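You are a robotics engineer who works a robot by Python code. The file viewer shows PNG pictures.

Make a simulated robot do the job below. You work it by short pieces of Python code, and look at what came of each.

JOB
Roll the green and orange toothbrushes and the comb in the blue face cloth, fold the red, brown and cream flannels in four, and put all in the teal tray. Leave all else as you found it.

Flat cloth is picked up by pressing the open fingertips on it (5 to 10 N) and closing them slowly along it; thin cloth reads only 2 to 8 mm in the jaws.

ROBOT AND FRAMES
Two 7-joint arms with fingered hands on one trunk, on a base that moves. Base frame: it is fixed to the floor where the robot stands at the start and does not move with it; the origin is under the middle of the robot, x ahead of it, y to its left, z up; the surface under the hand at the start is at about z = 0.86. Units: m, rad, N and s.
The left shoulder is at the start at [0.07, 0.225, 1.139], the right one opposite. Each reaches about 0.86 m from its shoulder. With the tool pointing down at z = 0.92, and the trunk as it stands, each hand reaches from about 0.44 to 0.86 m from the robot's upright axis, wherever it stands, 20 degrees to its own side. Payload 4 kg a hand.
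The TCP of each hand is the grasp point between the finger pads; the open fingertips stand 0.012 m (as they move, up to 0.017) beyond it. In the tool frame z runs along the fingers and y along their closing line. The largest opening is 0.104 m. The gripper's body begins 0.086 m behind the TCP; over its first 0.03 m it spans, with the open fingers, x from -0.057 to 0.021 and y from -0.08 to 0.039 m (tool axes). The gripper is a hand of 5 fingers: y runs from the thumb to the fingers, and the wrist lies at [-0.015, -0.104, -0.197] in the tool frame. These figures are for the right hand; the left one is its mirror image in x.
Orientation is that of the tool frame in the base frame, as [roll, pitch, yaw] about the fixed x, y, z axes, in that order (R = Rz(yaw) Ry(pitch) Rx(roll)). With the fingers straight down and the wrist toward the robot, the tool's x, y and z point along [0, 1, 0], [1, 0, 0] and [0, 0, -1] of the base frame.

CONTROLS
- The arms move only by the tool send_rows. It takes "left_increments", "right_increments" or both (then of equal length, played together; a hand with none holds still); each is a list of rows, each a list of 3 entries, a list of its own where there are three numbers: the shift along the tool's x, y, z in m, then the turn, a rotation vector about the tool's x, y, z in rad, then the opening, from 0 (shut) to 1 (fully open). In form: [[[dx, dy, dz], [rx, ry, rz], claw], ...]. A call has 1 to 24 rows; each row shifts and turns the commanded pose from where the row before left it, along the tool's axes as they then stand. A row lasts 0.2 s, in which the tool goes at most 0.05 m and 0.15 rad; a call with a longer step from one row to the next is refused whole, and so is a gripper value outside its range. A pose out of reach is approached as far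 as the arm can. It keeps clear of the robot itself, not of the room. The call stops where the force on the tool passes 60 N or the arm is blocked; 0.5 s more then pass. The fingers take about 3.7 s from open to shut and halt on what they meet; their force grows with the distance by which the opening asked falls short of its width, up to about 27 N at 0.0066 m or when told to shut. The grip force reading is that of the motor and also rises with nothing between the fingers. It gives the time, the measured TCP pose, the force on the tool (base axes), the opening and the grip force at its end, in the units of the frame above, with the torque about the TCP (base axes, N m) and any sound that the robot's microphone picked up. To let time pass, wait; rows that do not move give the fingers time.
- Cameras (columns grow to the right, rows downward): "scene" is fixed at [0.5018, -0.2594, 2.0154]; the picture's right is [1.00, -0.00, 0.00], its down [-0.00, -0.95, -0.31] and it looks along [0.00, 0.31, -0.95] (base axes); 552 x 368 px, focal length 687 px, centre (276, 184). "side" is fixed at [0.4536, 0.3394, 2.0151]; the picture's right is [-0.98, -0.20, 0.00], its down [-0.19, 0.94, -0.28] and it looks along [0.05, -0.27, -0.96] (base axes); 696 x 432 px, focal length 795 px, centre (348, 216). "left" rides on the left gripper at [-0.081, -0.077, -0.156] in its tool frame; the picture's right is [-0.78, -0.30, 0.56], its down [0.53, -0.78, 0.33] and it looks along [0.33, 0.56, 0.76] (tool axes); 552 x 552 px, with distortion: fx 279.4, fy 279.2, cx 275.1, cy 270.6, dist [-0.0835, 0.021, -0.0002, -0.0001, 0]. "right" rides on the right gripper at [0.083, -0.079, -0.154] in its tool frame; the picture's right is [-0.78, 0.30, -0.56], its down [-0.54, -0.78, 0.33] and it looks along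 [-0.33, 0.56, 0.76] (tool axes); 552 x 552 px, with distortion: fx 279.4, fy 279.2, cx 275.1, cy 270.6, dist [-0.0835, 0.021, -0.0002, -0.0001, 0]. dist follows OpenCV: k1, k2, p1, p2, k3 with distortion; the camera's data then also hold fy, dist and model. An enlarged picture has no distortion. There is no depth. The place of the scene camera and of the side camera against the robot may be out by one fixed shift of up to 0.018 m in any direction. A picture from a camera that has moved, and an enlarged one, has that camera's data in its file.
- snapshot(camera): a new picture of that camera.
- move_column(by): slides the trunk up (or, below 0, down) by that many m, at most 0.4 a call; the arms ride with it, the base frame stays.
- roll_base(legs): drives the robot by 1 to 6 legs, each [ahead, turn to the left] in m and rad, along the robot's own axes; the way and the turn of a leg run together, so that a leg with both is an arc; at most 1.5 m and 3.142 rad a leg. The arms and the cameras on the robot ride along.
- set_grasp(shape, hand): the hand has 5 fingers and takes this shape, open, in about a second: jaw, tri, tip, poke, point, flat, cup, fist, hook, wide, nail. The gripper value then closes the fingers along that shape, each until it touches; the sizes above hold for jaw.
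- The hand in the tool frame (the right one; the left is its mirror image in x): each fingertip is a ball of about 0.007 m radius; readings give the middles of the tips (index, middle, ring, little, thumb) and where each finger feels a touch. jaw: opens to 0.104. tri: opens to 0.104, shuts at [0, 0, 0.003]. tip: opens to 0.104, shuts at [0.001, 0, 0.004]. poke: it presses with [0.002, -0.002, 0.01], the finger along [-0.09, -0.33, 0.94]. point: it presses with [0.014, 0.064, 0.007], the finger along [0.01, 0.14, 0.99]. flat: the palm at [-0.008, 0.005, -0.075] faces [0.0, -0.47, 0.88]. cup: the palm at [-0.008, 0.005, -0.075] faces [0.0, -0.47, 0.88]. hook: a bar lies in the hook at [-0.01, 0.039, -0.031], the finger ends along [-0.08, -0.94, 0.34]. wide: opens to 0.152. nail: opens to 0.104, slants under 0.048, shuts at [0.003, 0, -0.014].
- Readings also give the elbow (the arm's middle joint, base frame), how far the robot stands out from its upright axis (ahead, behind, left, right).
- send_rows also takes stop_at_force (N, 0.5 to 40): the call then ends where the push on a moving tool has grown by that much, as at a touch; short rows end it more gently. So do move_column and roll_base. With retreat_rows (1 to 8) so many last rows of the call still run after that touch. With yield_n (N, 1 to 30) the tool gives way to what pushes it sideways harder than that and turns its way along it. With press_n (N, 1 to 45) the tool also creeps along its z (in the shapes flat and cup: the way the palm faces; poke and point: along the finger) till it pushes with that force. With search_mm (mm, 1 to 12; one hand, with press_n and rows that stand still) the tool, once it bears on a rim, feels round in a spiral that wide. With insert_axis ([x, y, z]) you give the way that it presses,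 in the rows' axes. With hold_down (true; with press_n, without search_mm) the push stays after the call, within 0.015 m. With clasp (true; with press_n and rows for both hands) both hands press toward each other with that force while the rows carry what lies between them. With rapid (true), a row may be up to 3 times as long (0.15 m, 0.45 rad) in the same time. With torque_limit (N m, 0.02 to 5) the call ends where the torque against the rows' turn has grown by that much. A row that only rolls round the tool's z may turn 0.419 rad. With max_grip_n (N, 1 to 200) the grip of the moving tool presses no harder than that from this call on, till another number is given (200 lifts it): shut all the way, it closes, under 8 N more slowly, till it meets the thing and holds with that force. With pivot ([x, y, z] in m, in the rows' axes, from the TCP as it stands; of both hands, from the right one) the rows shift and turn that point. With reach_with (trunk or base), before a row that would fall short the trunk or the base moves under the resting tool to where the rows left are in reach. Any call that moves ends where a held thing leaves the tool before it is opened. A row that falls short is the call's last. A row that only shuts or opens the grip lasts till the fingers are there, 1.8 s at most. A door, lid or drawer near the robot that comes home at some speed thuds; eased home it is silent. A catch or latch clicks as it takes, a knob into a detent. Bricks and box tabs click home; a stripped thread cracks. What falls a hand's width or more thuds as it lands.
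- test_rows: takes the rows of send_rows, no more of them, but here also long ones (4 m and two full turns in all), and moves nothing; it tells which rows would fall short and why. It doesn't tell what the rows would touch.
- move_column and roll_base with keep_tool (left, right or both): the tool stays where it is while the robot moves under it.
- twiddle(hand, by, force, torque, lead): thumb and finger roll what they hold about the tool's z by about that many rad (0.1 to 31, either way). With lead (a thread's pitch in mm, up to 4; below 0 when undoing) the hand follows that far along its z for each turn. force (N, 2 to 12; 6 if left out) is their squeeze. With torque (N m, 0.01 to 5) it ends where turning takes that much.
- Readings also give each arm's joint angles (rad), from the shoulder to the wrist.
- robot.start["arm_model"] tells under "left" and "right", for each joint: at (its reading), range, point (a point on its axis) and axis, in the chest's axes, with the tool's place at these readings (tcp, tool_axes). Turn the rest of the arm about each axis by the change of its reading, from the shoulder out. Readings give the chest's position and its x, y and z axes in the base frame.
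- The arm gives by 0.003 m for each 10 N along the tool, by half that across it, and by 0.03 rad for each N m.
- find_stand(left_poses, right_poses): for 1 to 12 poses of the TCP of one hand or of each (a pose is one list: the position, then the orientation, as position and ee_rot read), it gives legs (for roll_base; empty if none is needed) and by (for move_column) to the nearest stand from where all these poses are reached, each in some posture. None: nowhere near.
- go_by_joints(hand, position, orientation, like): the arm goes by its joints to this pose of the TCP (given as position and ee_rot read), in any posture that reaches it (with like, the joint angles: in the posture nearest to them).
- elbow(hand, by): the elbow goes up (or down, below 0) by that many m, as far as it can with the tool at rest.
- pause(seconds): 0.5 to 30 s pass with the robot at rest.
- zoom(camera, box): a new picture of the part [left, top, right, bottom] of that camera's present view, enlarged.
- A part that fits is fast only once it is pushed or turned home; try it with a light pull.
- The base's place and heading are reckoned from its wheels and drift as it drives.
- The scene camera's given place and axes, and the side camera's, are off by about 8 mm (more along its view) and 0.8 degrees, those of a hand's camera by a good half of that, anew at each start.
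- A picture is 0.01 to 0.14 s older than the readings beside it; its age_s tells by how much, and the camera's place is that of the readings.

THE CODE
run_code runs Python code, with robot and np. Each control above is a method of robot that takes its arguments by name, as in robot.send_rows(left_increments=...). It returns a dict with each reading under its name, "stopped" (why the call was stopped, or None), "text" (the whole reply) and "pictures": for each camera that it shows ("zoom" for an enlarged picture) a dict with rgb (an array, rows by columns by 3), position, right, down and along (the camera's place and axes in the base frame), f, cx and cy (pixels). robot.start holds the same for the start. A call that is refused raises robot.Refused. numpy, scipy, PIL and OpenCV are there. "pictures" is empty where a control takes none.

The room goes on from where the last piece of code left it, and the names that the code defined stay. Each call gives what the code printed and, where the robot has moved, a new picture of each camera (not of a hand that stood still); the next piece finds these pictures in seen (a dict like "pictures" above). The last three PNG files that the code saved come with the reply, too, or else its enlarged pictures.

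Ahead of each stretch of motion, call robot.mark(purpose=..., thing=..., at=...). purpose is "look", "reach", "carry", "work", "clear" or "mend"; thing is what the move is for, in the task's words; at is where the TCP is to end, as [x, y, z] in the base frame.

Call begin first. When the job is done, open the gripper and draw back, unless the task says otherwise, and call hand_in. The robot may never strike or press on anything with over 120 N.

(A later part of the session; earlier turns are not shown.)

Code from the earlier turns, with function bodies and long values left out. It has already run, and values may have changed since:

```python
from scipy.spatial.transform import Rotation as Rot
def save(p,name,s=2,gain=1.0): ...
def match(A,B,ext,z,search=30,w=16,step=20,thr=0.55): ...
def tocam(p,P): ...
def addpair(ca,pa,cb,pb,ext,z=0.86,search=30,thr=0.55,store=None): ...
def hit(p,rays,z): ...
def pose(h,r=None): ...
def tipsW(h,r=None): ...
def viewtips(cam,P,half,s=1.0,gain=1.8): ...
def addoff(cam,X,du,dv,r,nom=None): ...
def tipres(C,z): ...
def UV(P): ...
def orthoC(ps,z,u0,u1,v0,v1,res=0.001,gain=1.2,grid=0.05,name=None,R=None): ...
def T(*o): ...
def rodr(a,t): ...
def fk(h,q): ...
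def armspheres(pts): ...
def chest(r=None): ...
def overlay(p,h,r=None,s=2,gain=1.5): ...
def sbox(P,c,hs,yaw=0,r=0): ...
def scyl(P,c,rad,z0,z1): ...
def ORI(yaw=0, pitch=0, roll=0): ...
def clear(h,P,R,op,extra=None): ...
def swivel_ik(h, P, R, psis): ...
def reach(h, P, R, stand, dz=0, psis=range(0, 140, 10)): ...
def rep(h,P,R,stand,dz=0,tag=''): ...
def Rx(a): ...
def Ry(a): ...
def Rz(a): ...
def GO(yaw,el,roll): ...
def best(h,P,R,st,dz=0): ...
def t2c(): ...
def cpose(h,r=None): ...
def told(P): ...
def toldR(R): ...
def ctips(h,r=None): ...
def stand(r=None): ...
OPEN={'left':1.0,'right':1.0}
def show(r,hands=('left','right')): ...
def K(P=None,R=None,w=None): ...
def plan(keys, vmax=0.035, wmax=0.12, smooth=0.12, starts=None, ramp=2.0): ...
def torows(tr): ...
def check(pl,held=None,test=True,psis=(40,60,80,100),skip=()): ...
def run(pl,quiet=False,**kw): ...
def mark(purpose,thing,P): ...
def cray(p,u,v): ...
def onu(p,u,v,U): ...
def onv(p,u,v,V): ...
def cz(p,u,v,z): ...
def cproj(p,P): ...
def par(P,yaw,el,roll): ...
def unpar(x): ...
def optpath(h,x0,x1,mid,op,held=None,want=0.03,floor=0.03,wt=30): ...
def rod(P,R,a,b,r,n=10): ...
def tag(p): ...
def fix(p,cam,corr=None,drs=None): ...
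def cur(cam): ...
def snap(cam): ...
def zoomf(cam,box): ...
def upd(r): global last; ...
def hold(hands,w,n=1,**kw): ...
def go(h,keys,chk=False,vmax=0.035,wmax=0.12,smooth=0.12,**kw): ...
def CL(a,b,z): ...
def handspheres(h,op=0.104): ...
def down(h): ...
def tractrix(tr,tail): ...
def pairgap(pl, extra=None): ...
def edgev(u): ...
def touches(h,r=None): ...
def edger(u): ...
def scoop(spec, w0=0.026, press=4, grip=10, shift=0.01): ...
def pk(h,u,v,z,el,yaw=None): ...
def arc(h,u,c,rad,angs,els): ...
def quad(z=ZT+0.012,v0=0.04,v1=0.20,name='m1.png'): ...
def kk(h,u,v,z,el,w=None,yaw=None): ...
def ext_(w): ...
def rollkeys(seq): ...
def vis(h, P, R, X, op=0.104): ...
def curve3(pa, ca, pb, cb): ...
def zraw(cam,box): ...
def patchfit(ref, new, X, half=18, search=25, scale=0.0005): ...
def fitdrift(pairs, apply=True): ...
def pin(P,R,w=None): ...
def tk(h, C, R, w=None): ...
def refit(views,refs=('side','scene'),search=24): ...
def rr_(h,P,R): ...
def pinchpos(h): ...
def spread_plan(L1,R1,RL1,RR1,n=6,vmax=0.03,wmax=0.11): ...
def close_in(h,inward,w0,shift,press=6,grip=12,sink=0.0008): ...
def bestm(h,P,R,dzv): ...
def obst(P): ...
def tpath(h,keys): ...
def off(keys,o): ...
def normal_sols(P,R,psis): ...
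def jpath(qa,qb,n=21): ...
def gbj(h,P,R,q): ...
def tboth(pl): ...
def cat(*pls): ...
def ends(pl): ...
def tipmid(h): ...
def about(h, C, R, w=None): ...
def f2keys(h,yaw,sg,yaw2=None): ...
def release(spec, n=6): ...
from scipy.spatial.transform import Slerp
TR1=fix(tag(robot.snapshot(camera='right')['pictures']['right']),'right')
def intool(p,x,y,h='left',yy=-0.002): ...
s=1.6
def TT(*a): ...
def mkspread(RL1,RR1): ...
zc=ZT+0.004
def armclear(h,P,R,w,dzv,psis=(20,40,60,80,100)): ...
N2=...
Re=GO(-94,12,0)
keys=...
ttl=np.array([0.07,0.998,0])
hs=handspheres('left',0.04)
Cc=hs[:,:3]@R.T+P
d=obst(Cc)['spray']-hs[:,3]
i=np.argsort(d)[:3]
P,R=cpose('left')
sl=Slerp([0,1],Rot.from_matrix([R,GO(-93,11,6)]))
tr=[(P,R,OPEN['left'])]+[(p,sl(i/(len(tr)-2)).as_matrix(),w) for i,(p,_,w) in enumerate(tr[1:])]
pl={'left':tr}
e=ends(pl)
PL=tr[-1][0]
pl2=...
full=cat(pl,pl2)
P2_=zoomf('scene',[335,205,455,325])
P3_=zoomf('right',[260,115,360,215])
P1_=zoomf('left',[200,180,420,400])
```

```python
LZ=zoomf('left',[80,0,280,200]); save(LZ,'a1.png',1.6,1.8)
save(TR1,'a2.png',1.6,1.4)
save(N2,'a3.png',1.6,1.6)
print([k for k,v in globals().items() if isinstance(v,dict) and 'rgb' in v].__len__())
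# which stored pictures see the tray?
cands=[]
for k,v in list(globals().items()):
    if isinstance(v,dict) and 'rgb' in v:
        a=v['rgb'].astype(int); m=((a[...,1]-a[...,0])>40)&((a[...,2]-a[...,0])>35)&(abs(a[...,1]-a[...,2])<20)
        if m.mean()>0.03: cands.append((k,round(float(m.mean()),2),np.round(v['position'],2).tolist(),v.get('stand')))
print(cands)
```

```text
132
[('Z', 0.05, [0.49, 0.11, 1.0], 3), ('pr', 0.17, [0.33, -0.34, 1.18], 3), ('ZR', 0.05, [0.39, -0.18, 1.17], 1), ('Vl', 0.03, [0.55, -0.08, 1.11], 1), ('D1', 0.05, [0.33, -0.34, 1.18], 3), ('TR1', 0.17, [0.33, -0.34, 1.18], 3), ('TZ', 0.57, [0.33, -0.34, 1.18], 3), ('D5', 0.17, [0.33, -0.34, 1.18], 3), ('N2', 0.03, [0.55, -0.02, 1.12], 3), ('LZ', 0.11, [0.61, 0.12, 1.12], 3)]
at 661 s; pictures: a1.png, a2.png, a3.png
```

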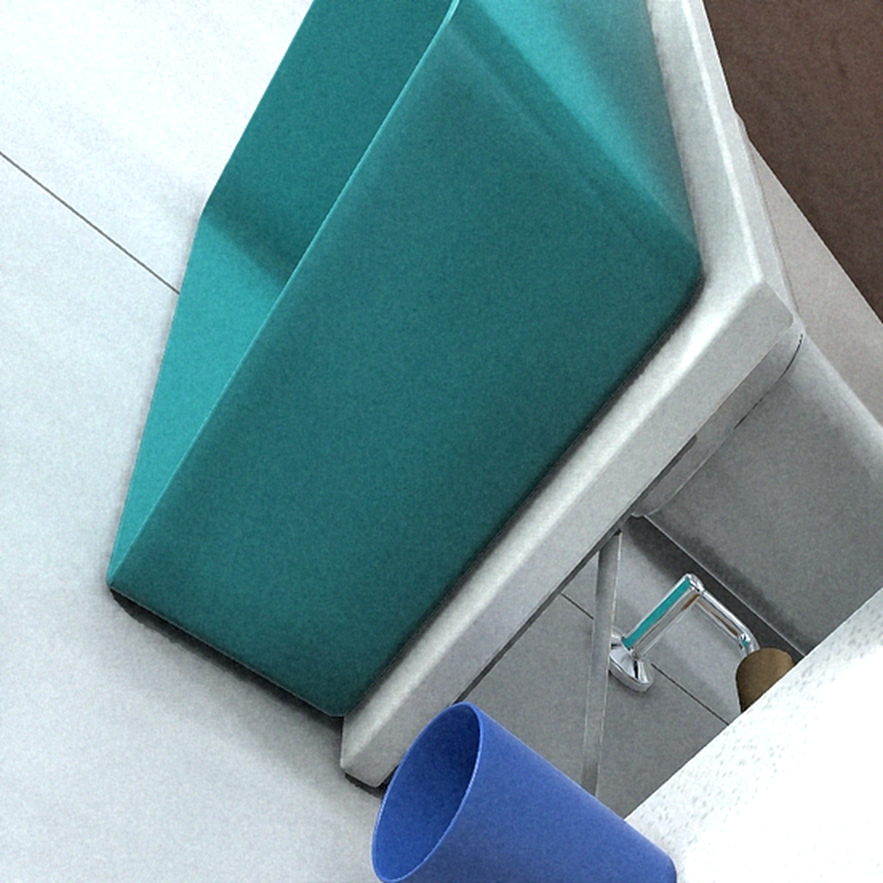

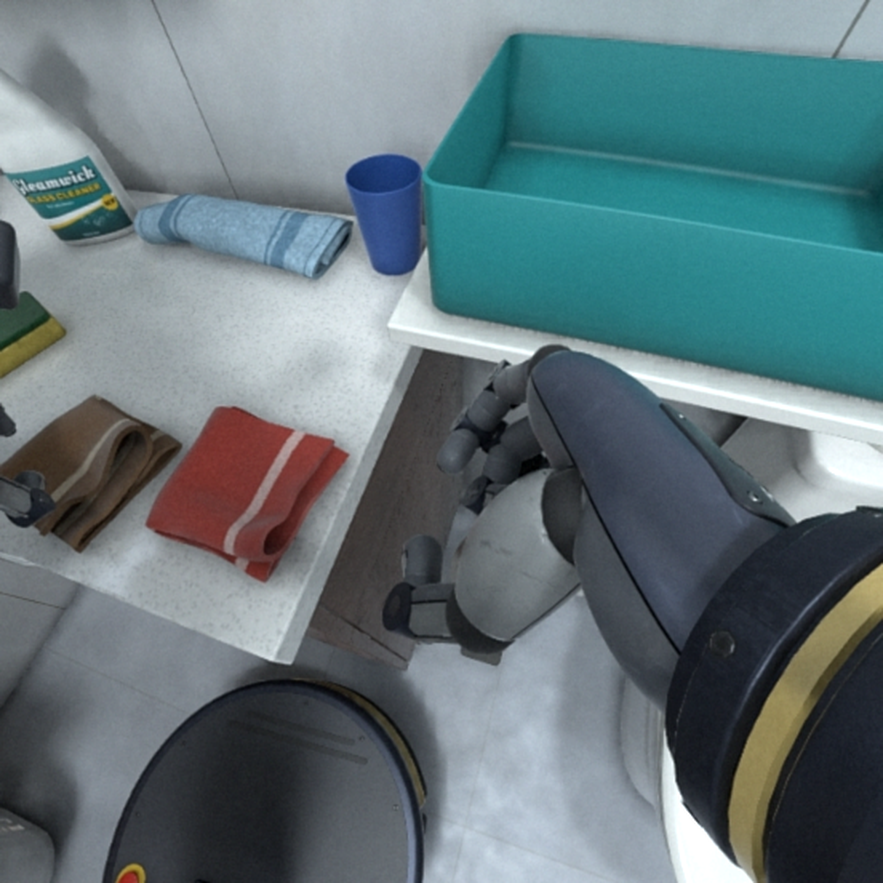

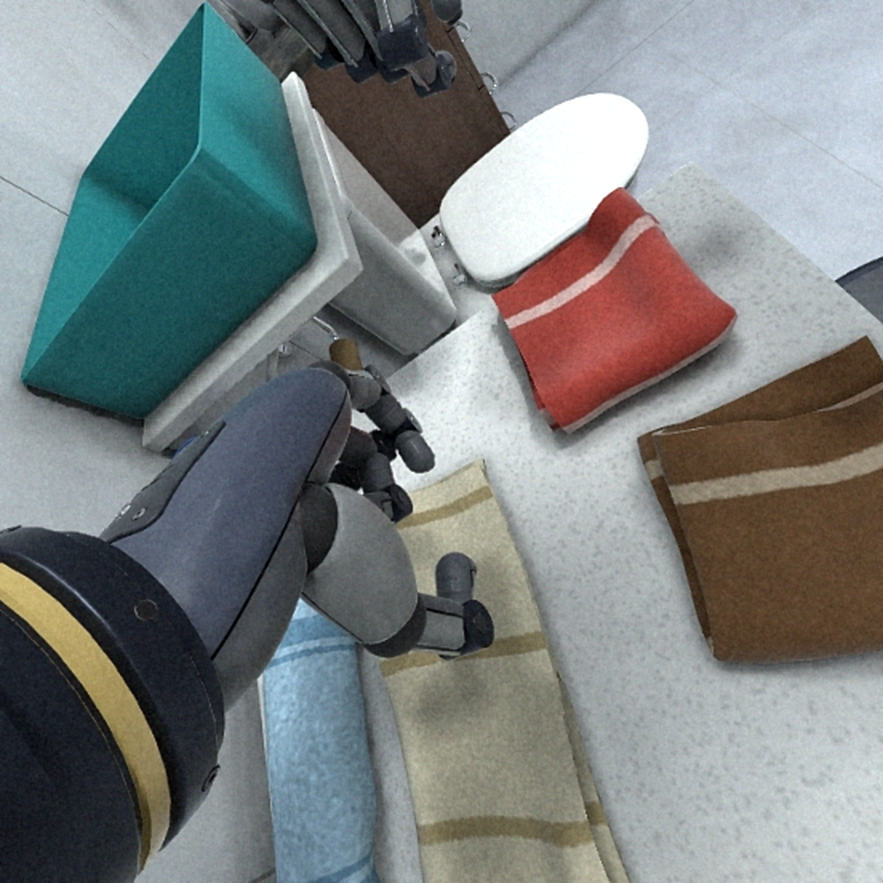

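```python
print('rim near-left',TT((TR1,425,178),(N2,200,148),(LZ,457,5)))
print('rim far-left',TT((TR1,512,36),(N2,22,380),(LZ,107,584)))
print('base near-left',TT((TR1,435,308),(N2,317,255),(LZ,704,278)))
for z in (1.053,1.056):
    print(z,'far-right',cz(N2,81/s,176/s,z).round(3),cz(LZ,205/s,207/s,z).round(3),'near-right',cz(N2,206/s,3/s,z).round(3))
    print('  near rim',cz(TR1,450/s,184/s,z).round(3),cz(TR1,880/s,252/s,z).round(3),'far rim',cz(TR1,530/s,35/s,z).round(3),cz(TR1,880/s,60/s,z).round(3))
for z in (0.957,):
    print('base',cz(TR1,445/s,313/s,z).round(3),cz(TR1,880/s,397/s,z).round(3),'far-left',cz(LZ,345/s,715/s,z).round(3),cz(N2,147/s,419/s,z).round(3),'near-right',cz(N2,283/s,82/s,z).round(3))
print('inner floor far',cz(TR1,512/s,146/s,0.963).round(3),cz(TR1,870/s,192/s,0.963).round(3))
print('shelf corner',TT((TR1,389,327),(N2,357,262),(LZ,765,283)))
```

```text
rim near-left (array([ 0.6402, -0.1481,  1.0547]), [0.0013, 0.0025, 0.0018])
rim far-left (array([ 0.8764, -0.1472,  1.0535]), [0.0004, 0.0012, 0.0008])
base near-left (array([ 0.6416, -0.1473,  0.9609]), [0.001, 0.0029, 0.0029])
1.053 far-right [ 0.884 -0.477  1.053] [ 0.884 -0.491  1.053] near-right [ 0.638 -0.466  1.053]
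  near rim [ 0.643 -0.161  1.053] [ 0.642 -0.372  1.053] far rim [ 0.885 -0.161  1.053] [ 0.893 -0.424  1.053]
1.056 far-right [ 0.868 -0.45   1.056] [ 0.868 -0.453  1.056] near-right [ 0.634 -0.44   1.056]
  near rim [ 0.638 -0.163  1.056] [ 0.637 -0.369  1.056] far rim [ 0.874 -0.162  1.056] [ 0.882 -0.42   1.056]
base [ 0.643 -0.155  0.957] [ 0.647 -0.443  0.957] far-left [ 0.881 -0.158  0.957] [ 0.875 -0.148  0.957] near-right [ 0.638 -0.484  0.957]
inner floor far [ 0.881 -0.154  0.963] [ 0.89  -0.481  0.963]
shelf corner (array([ 0.6198, -0.1195,  0.9549]), [0.0019, 0.004, 0.0024])
at 661 s; pictures: none, as the robot has not moved
```

```python
B1=zoomf('left',[380,40,552,240]); save(B1,'a1.png',1.6,2.2)
B2=zoomf('side',[310,130,440,250]); save(B2,'a2.png',1.6,1.8)
B3=zoomf('scene',[215,200,330,315]); save(B3,'a3.png',1.6,1.8)
```

```text
at 661 s; pictures: a1.png, a2.png, a3.png
```

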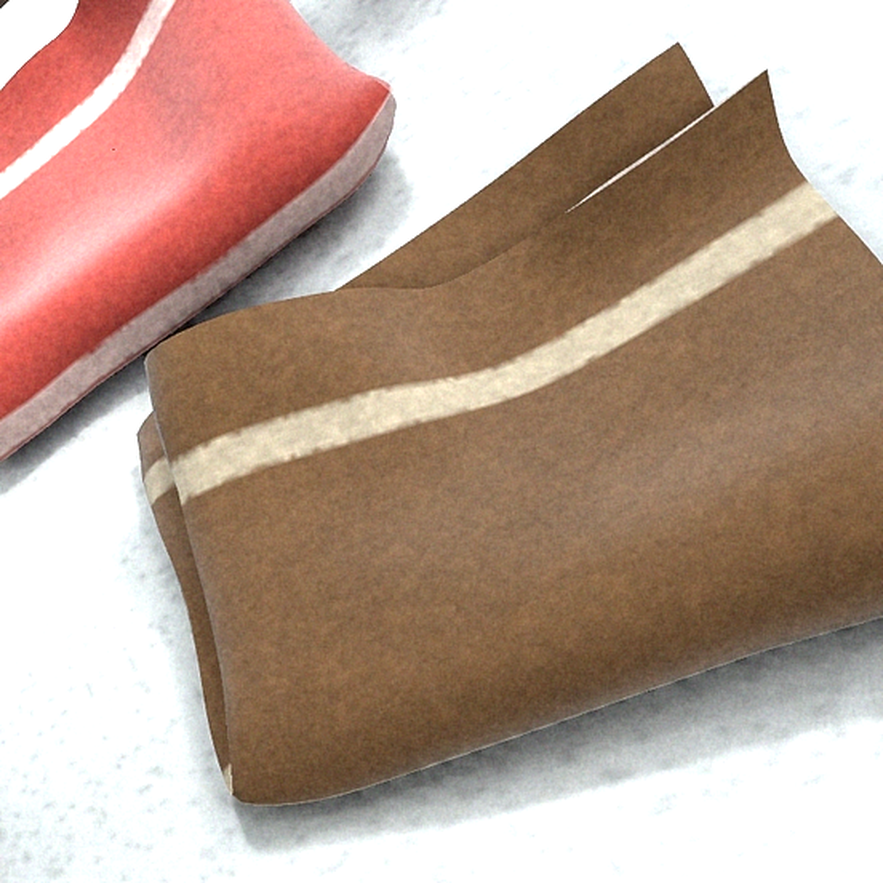

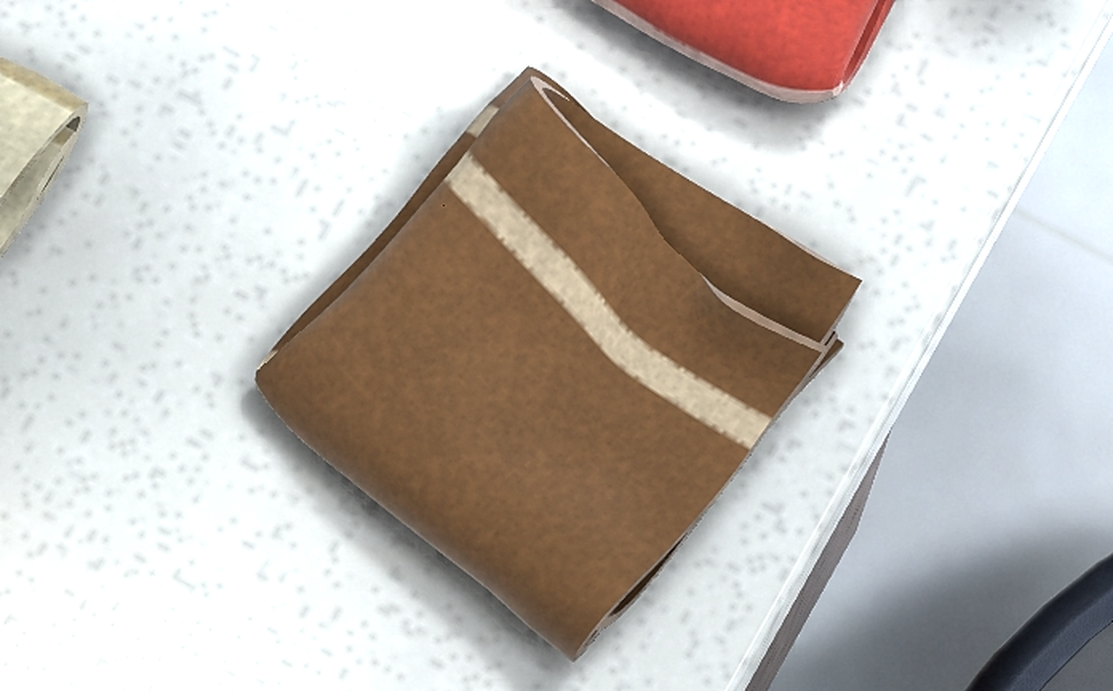

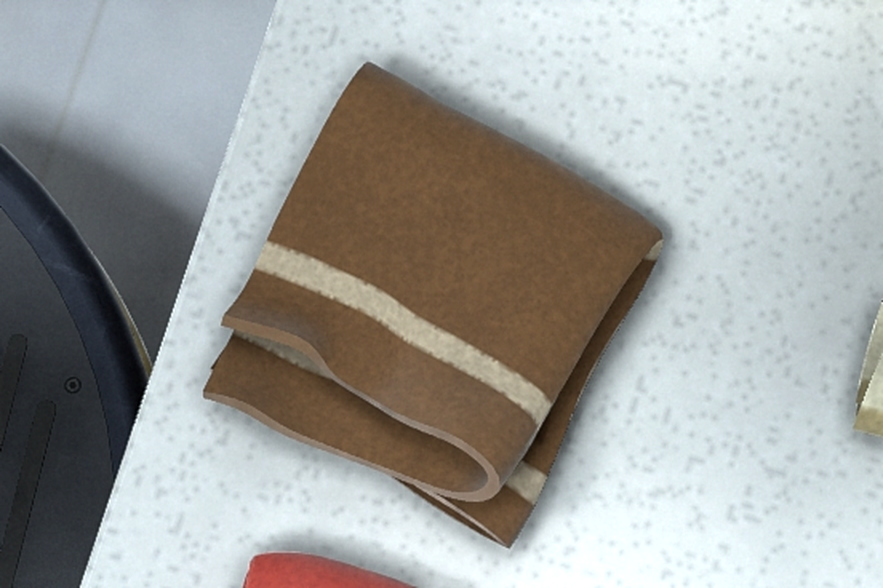

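```python
print('stripe near',TT((B2,762,433),(B3,262,255),(B1,822,197)))
print('stripe far',TT((B2,458,167),(B3,545,410),(B1,180,480)))
print('spine near',TT((B2,577,655),(B3,367,63)))
print('spine far',TT((B2,257,375),(B3,662,238),(B1,232,790)))
print('top corner',TT((B2,822,350),(B3,222,323),(B1,767,70)))
print('inner corner',TT((B2,861,281),(B3,204,395),(B1,680,43)))
for q in [(300,440),(400,520),(490,590)]: print('side sil',cz(B2,q[0]/s,q[1]/s,0.868).round(4))
for q in [(430,100),(520,148),(600,195)]: print('scene sil',cz(B3,q[0]/s,q[1]/s,0.876).round(4))
for q in [(400,778),(600,706),(800,640)]: print('left sil',cz(B1,q[0]/s,q[1]/s,0.865).round(4))
```

```text
stripe near (array([0.4254, 0.117 , 0.8846]), [0.0004, 0.0009, 0.0005])
stripe far (array([0.5275, 0.094 , 0.8904]), [0.0005, 0.0009, 0.0005])
spine near (array([0.4386, 0.1899, 0.8785]), [0.0001, 0.0001])
spine far (array([0.5479, 0.163 , 0.8734]), [0.0009, 0.0006, 0.0007])
top corner (array([0.421 , 0.0914, 0.8917]), [0.0006, 0.001, 0.0011])
inner corner (array([0.4219, 0.0683, 0.8865]), [0.0004, 0.001, 0.001])
side sil [0.5298 0.1723 0.868 ]
side sil [0.4966 0.1784 0.868 ]
side sil [0.4672 0.1833 0.868 ]
scene sil [0.4622 0.1846 0.876 ]
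scene sil [0.4954 0.1776 0.876 ]
scene sil [0.525  0.1701 0.876 ]
left sil [0.5203 0.1731 0.865 ]
left sil [0.4877 0.1778 0.865 ]
left sil [0.4605 0.1828 0.865 ]
at 661 s; pictures: none, as the robot has not moved
```

```python
_obst3=obst
TU0,TU1,TV0,TV1,TZ0,TZ1=0.638,0.877,-0.483,-0.146,0.960,1.055
def obst(P):
    d=_obst3(P); cu,cv=(TU0+TU1)/2,(TV0+TV1)/2; hu,hv=(TU1-TU0)/2,(TV1-TV0)/2; cz_,hz=(0.956+TZ1)/2,(TZ1-0.956)/2
    d.pop('tray'); d.pop('shelf')
    d['shelf']=sbox(P,(0.75,-0.33,0.938),(0.132,0.212,0.018))
    d['t_near']=sbox(P,(TU0+0.002,cv,cz_),(0.002,hv,hz)); d['t_far']=sbox(P,(TU1-0.002,cv,cz_),(0.002,hv,hz))
    d['t_left']=sbox(P,(cu,TV1-0.002,cz_),(hu,0.002,hz)); d['t_right']=sbox(P,(cu,TV0+0.002,cz_),(hu,0.002,hz))
    return d
Rb_=GO(79.5,-11,0); nb=np.array([0.182,0.983,0]); Sb=np.array([0.4945,0.1787,0])
Cb=Sb-nb*0.0165+[0,0,0.873]
keys=[tk('right',(0.495,0.05,1.0),GO(74,-6,0),0.04),tk('right',Cb+[0,0,0.05],Rb_,0.04),tk('right',Cb,Rb_,0.04)]
pl=plan({'right':keys}); check(pl)
k2=[tk('right',(0.485,0.125,0.93),Rb_,0),tk('right',(0.488,0.085,1.0),GO(80,-8,0)),tk('right',(0.54,0.0,1.12),GO(83,-5,0)),tk('right',(0.63,-0.14,1.18),GO(87,-5,0)),tk('right',(0.70,-0.30,1.15),GO(90,-10,0)),tk('right',(0.705,-0.435,1.08),GO(90,-15,0)),tk('right',(0.705,-0.42,1.04),GO(90,-20,0)),tk('right',(0.705,-0.385,0.99),GO(90,-22,0))]
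pl2=plan({'right':k2},starts=ends(pl)); check(pl2,test=False)
print(tpath('right',keys+k2))
both={'right':pl['right'],'left':[(*cpose('left'),OPEN['left'])]*len(pl['right'])}; pairgap(both)
```

```text
right 13 rows; hand {'vanity': (0.021, 13)} low 0.0000 arm {} joint margin 0.23
  test: every row is in reach
right fingertips at the last pose, as now bent (base frame): [[0.531, 0.028, 0.866], [0.53, 0.002, 0.905], [0.543, -0.007, 0.914], [0.553, -0.012, 0.92], [0.506, -0.02, 0.878]]
right 29 rows; hand {'vanity': (0.021, 0), 'shelf': (0.024, 29), 't_right': (0.021, 26)} low 0.0000 arm {} joint margin 0.45
(24, 'every row is in reach')
hand gap 0.081 at row 10
at 661 s; pictures: scene, side
```

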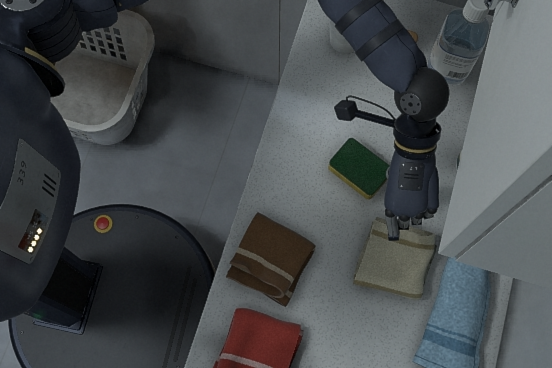

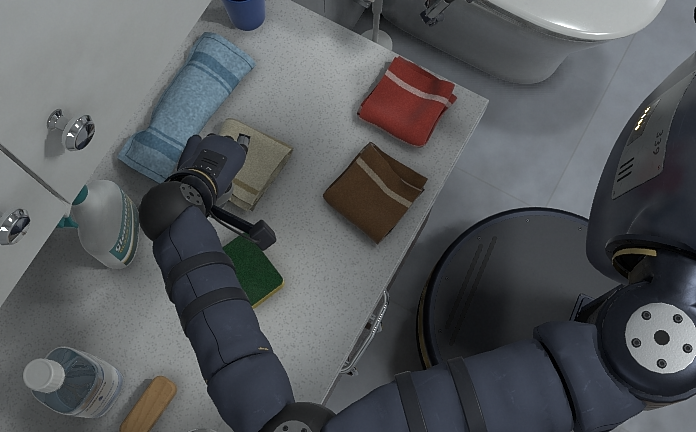

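```python
keys=[tk('right',(0.492,0.05,0.99),GO(74,-6,0),0.04),tk('right',Cb+[0,-0.004,0.06],Rb_,0.04),tk('right',Cb+[0,0,0.028],Rb_,0.04)]
pl=plan({'right':keys},vmax=0.035,smooth=0.3)
mark('reach','brown flannel',tk('right',Cb,Rb_)[0])
r=run(pl); print(ctips('right')[[0,4]])
A1=zoomf('right',[170,220,350,400]); save(A1,'a1.png',1.6,2.0)
A2=zoomf('left',[400,60,552,240]); save(A2,'a2.png',1.6,2.2)
```

```text
t 663.4 stopped: None
 right: P [0.4936 0.159  0.8855] yaw/el/roll 79.5 -11.3 0.1 F [0.8, -1.1, 0.6] w 0.0407 g 0.0 elbow [ 0.48 -0.22  1.12]
[[0.4968 0.1878 0.8939]
 [0.487  0.1352 0.9057]]
at 663 s; pictures: scene, right, side, a1.png, a2.png
```

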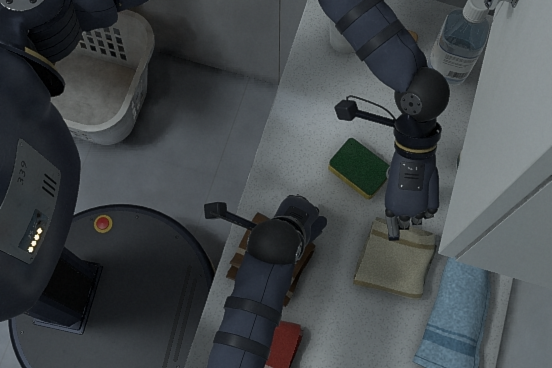

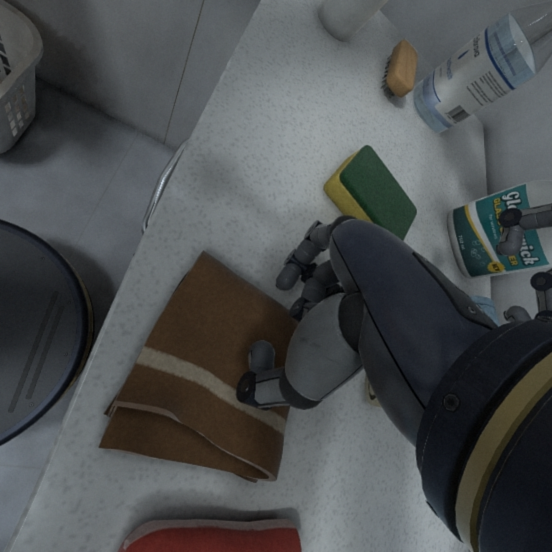

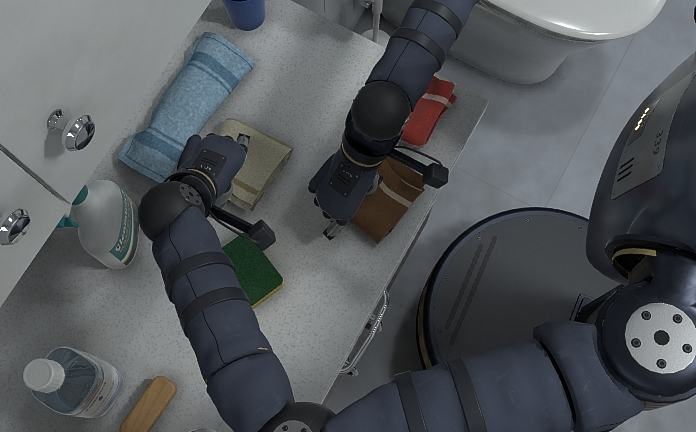

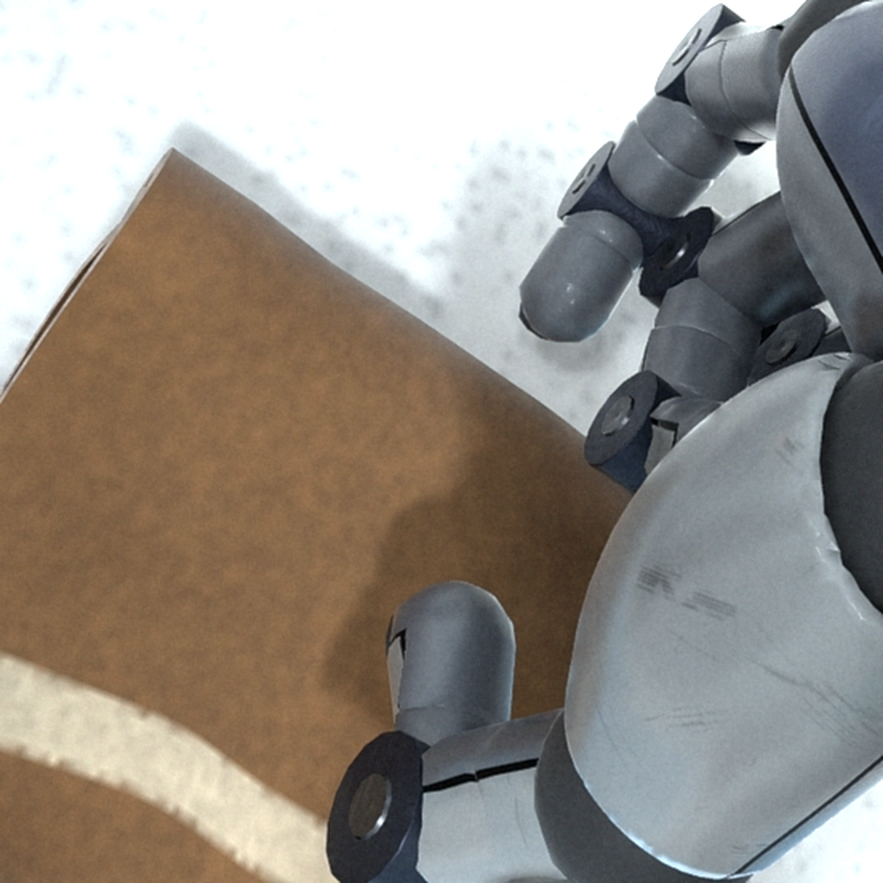

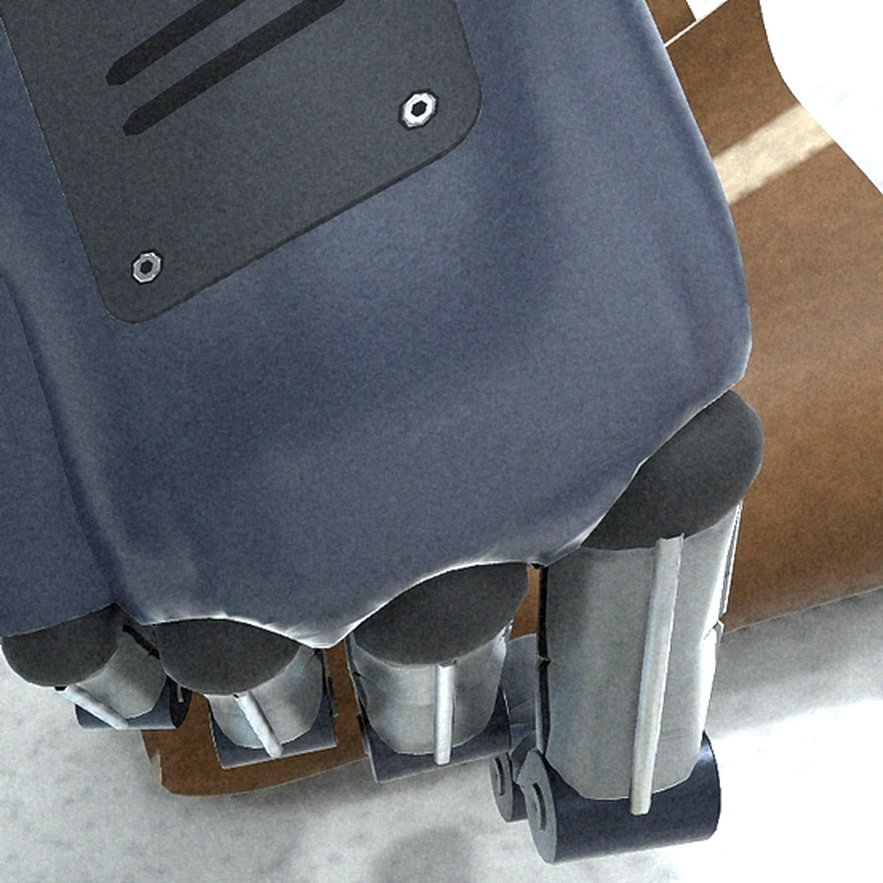

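```python
pl=plan({'right':[tk('right',Cb+nb*0.002+[0,0,-0.006],Rb_,0.04)]},vmax=0.006)
r=run(pl,stop_at_force=8)
r=hold('right',0.04,4,press_n=8,hold_down=True)
touches('right'); print(ctips('right')[[0,4]])
A1=zoomf('right',[170,220,350,400]); save(A1,'a1.png',1.6,2.0)
A2=zoomf('left',[400,100,552,280]); save(A2,'a2.png',1.6,2.2)
```

```text
t 665.3 stopped: None
 right: P [0.4933 0.1618 0.8577] yaw/el/roll 79.4 -10.9 -0.4 F [0.8, -1.7, 8.2] w 0.0407 g 0.1 elbow [ 0.47 -0.21  1.11]
  right_touch [[0.0035, 0.0319, -0.0082], None, None, None, None]
t 666.3 stopped: None
 right: P [0.493  0.1621 0.8579] yaw/el/roll 79.4 -10.9 -0.4 F [0.4, -1.8, 8.7] w 0.0403 g 0.2 elbow [ 0.47 -0.21  1.11]
  right_touch [[0.004, 0.0318, -0.0079], None, None, None, None]
    right I [0.495  0.195  0.8596]
[[0.4974 0.1909 0.866 ]
 [0.4879 0.1383 0.8785]]
at 666 s; pictures: scene, right, side, a1.png, a2.png
```

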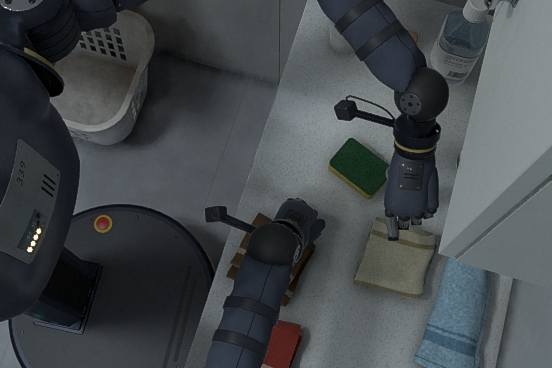

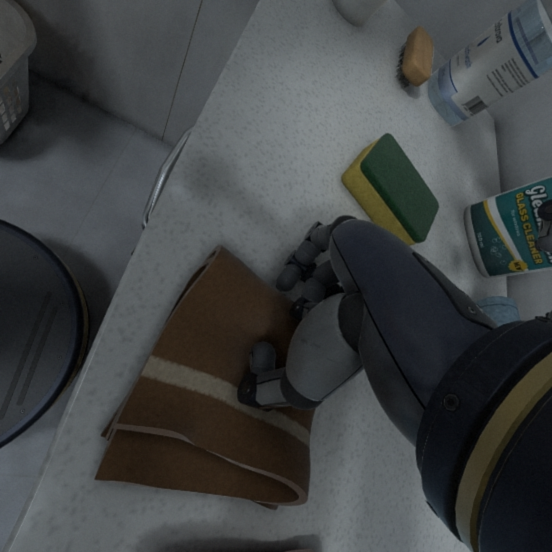

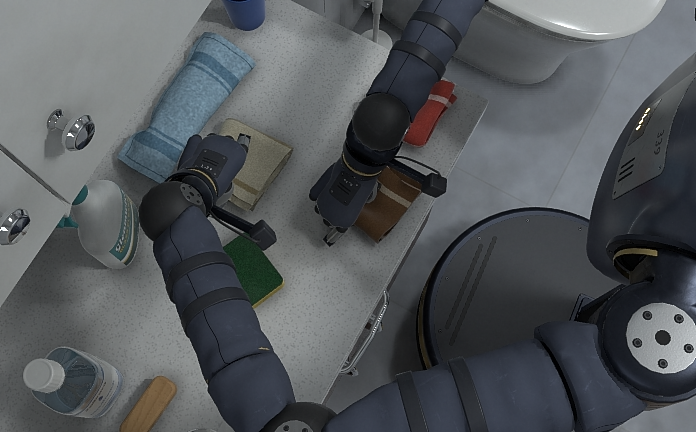

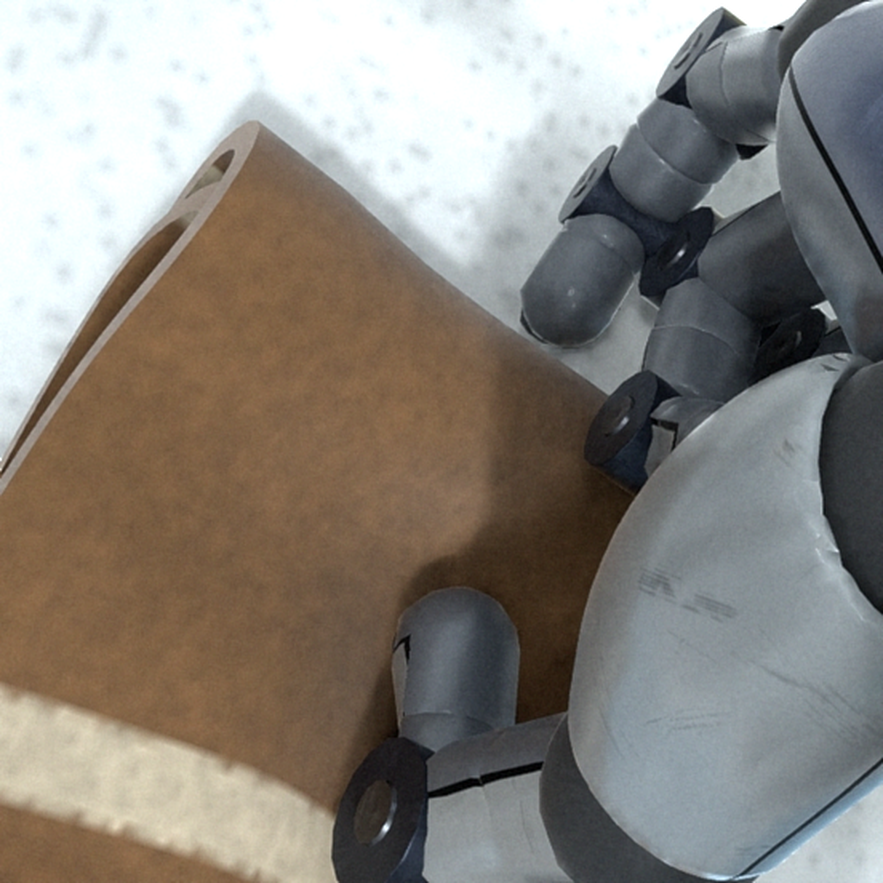

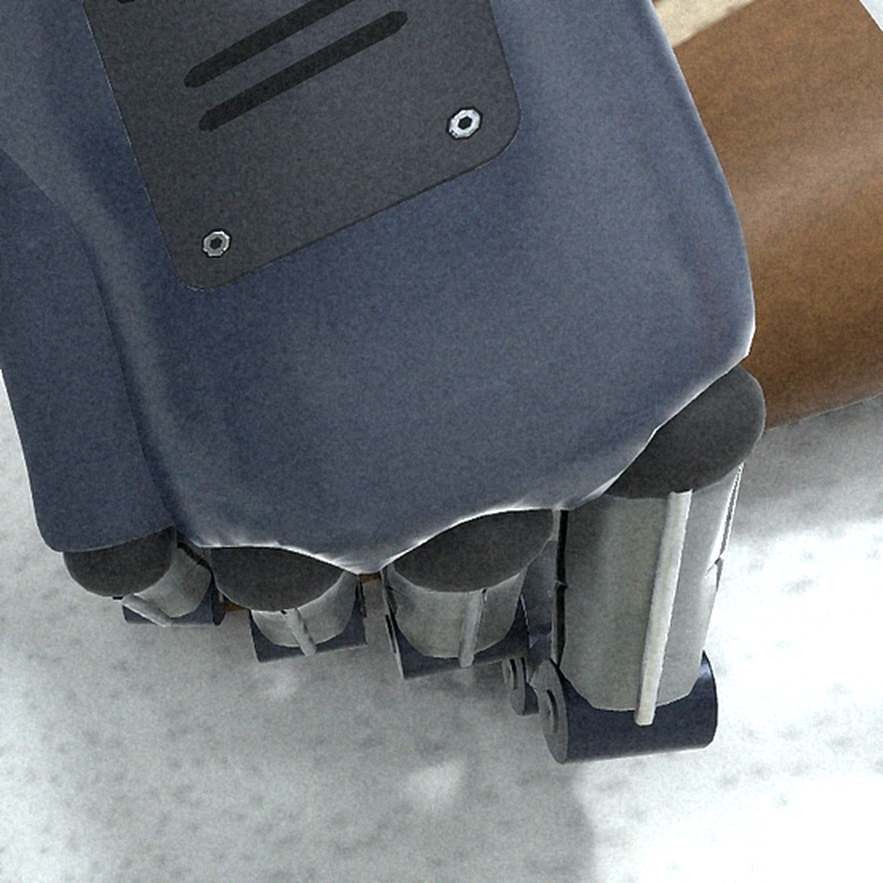

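```python
r=close_in('right',-nb,0.04,0.012,press=8,grip=14,sink=0.0012)
print(ctips('right')[[0,4]])
A1=zoomf('right',[150,200,370,420]); save(A1,'a1.png',1.6,2.0)
A2=zoomf('left',[380,60,552,260]); save(A2,'a2.png',1.6,2.2)
A3=zoomf('side',[310,150,420,260]); save(A3,'a3.png',1.6,1.8)
```

```text
t 668.9 stopped: None
 right: P [0.4913 0.1525 0.8585] yaw/el/roll 79.4 -10.8 -0.4 F [2.0, 2.6, 7.5] w 0.0114 g 14.6 elbow [ 0.47 -0.22  1.11]
[[0.4908 0.1675 0.8713]
 [0.4881 0.1446 0.8768]]
at 669 s; pictures: scene, right, side, a1.png, a2.png, a3.png
```

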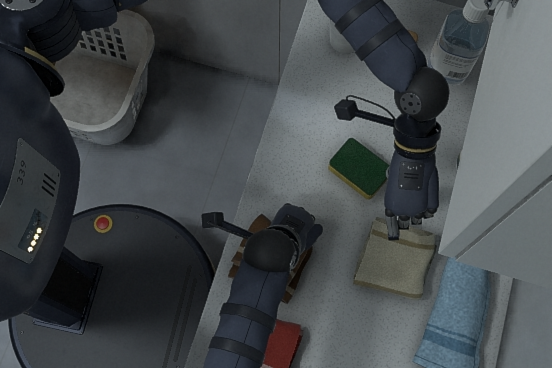

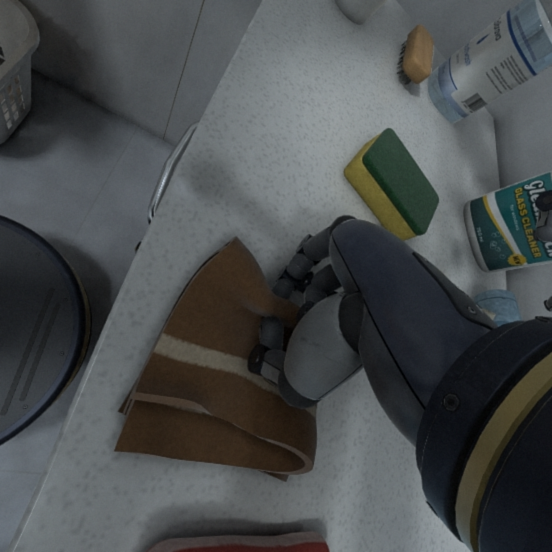

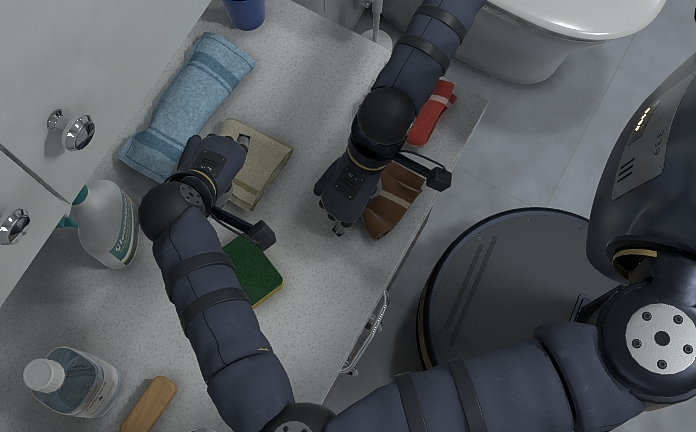

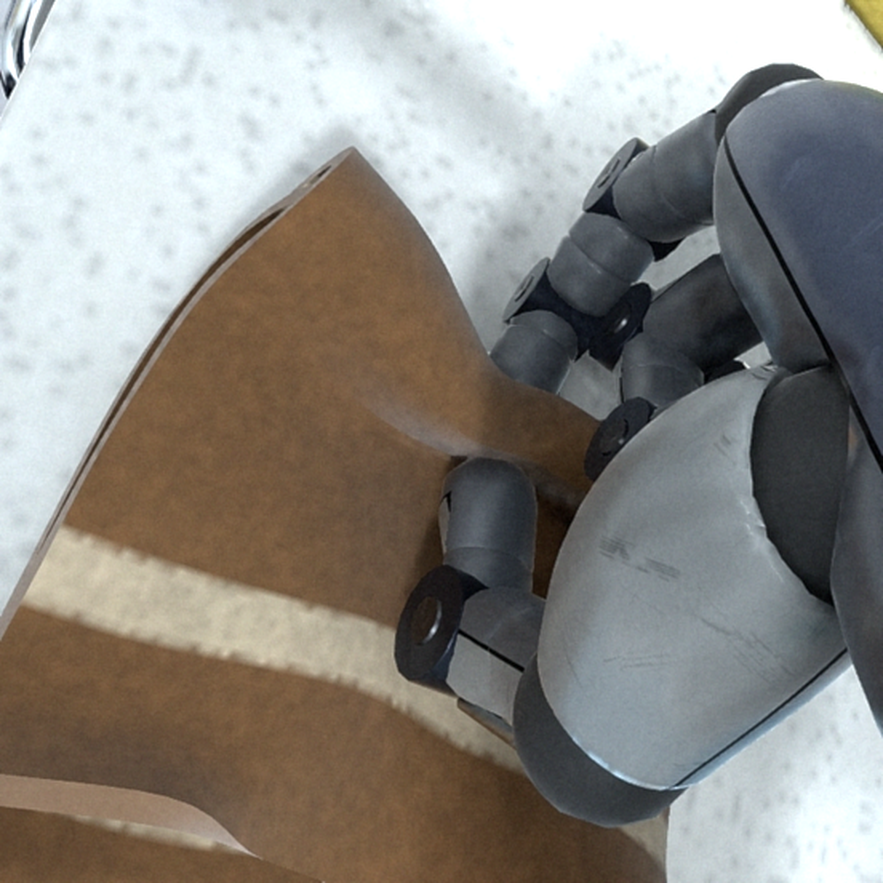

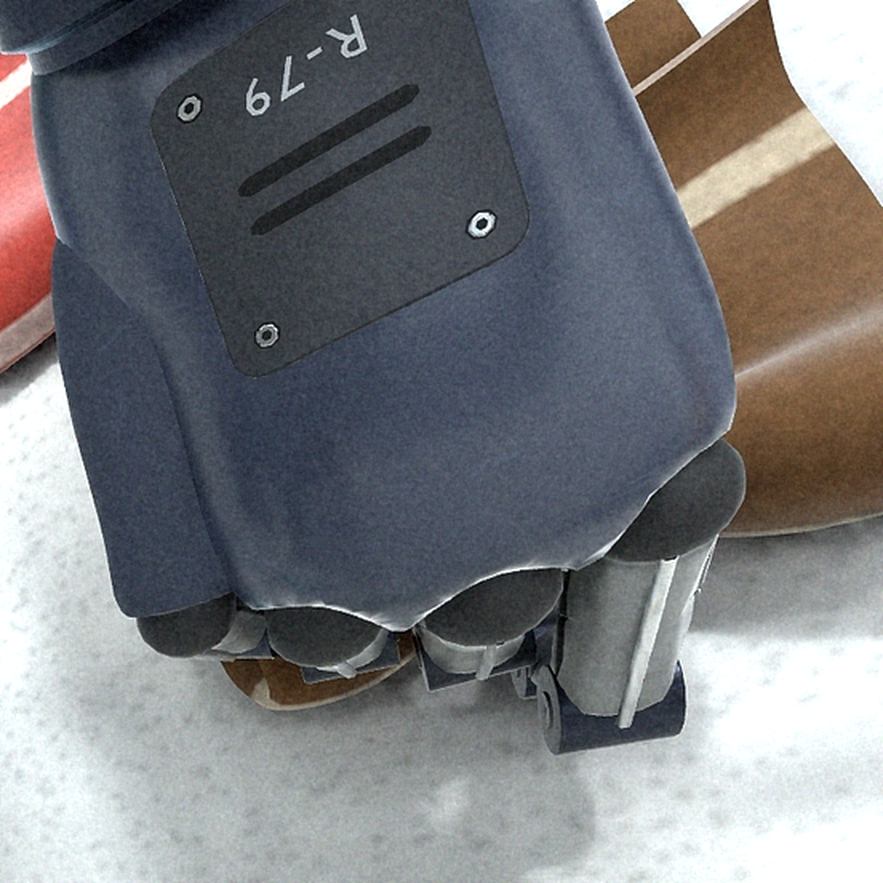

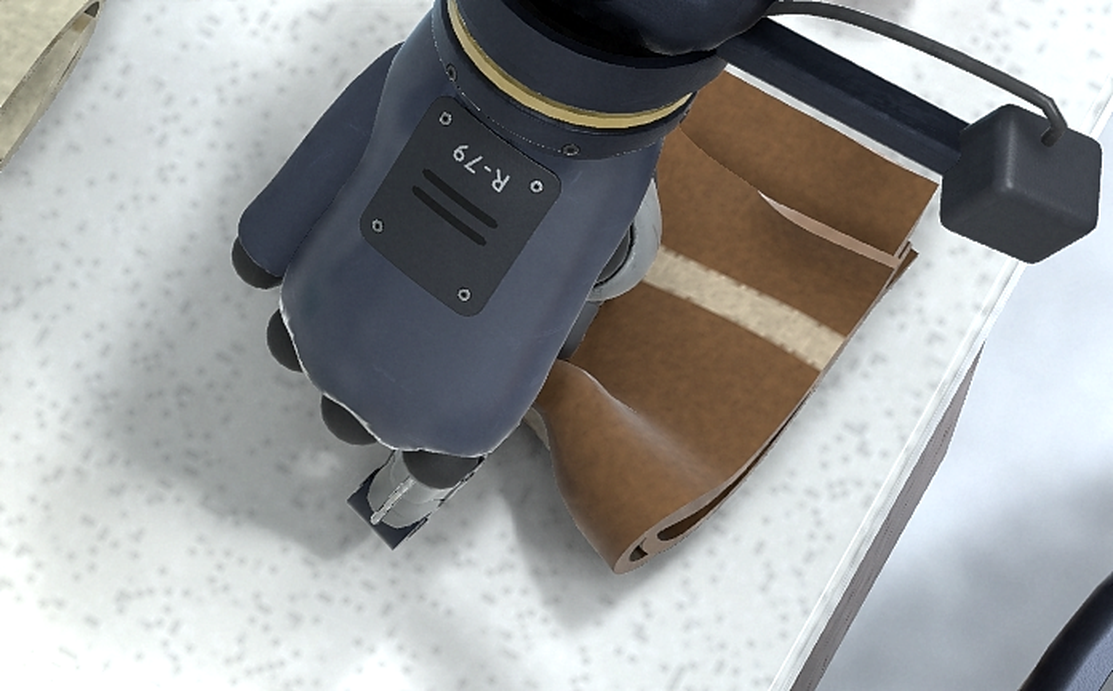

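```python
m0=tipmid('right')
mark('carry','brown flannel',(0.705,-0.385,0.98))
keys=[about('right',m0-nb*0.002+[0,0,0.02],Rb_),about('right',m0-nb*0.018+[0,0,0.06],GO(79.5,-16,0))]
pl=plan({'right':keys},vmax=0.012,wmax=0.06,smooth=0.2); r=run(pl)
A1=zoomf('right',[110,200,370,460]); save(A1,'a1.png',1.6,2.0)
A2=zoomf('left',[380,40,552,240]); save(A2,'a2.png',1.6,2.2)
A3=zoomf('side',[310,140,420,250]); save(A3,'a3.png',1.6,1.8)
```

```text
t 670.8 stopped: None
 right: P [0.4875 0.1311 0.9146] yaw/el/roll 79.5 -16.2 0.4 F [0.7, 0.4, 0.2] w 0.008 g 14.1 elbow [ 0.49 -0.23  1.15]
at 671 s; pictures: scene, right, side, a1.png, a2.png, a3.png
```

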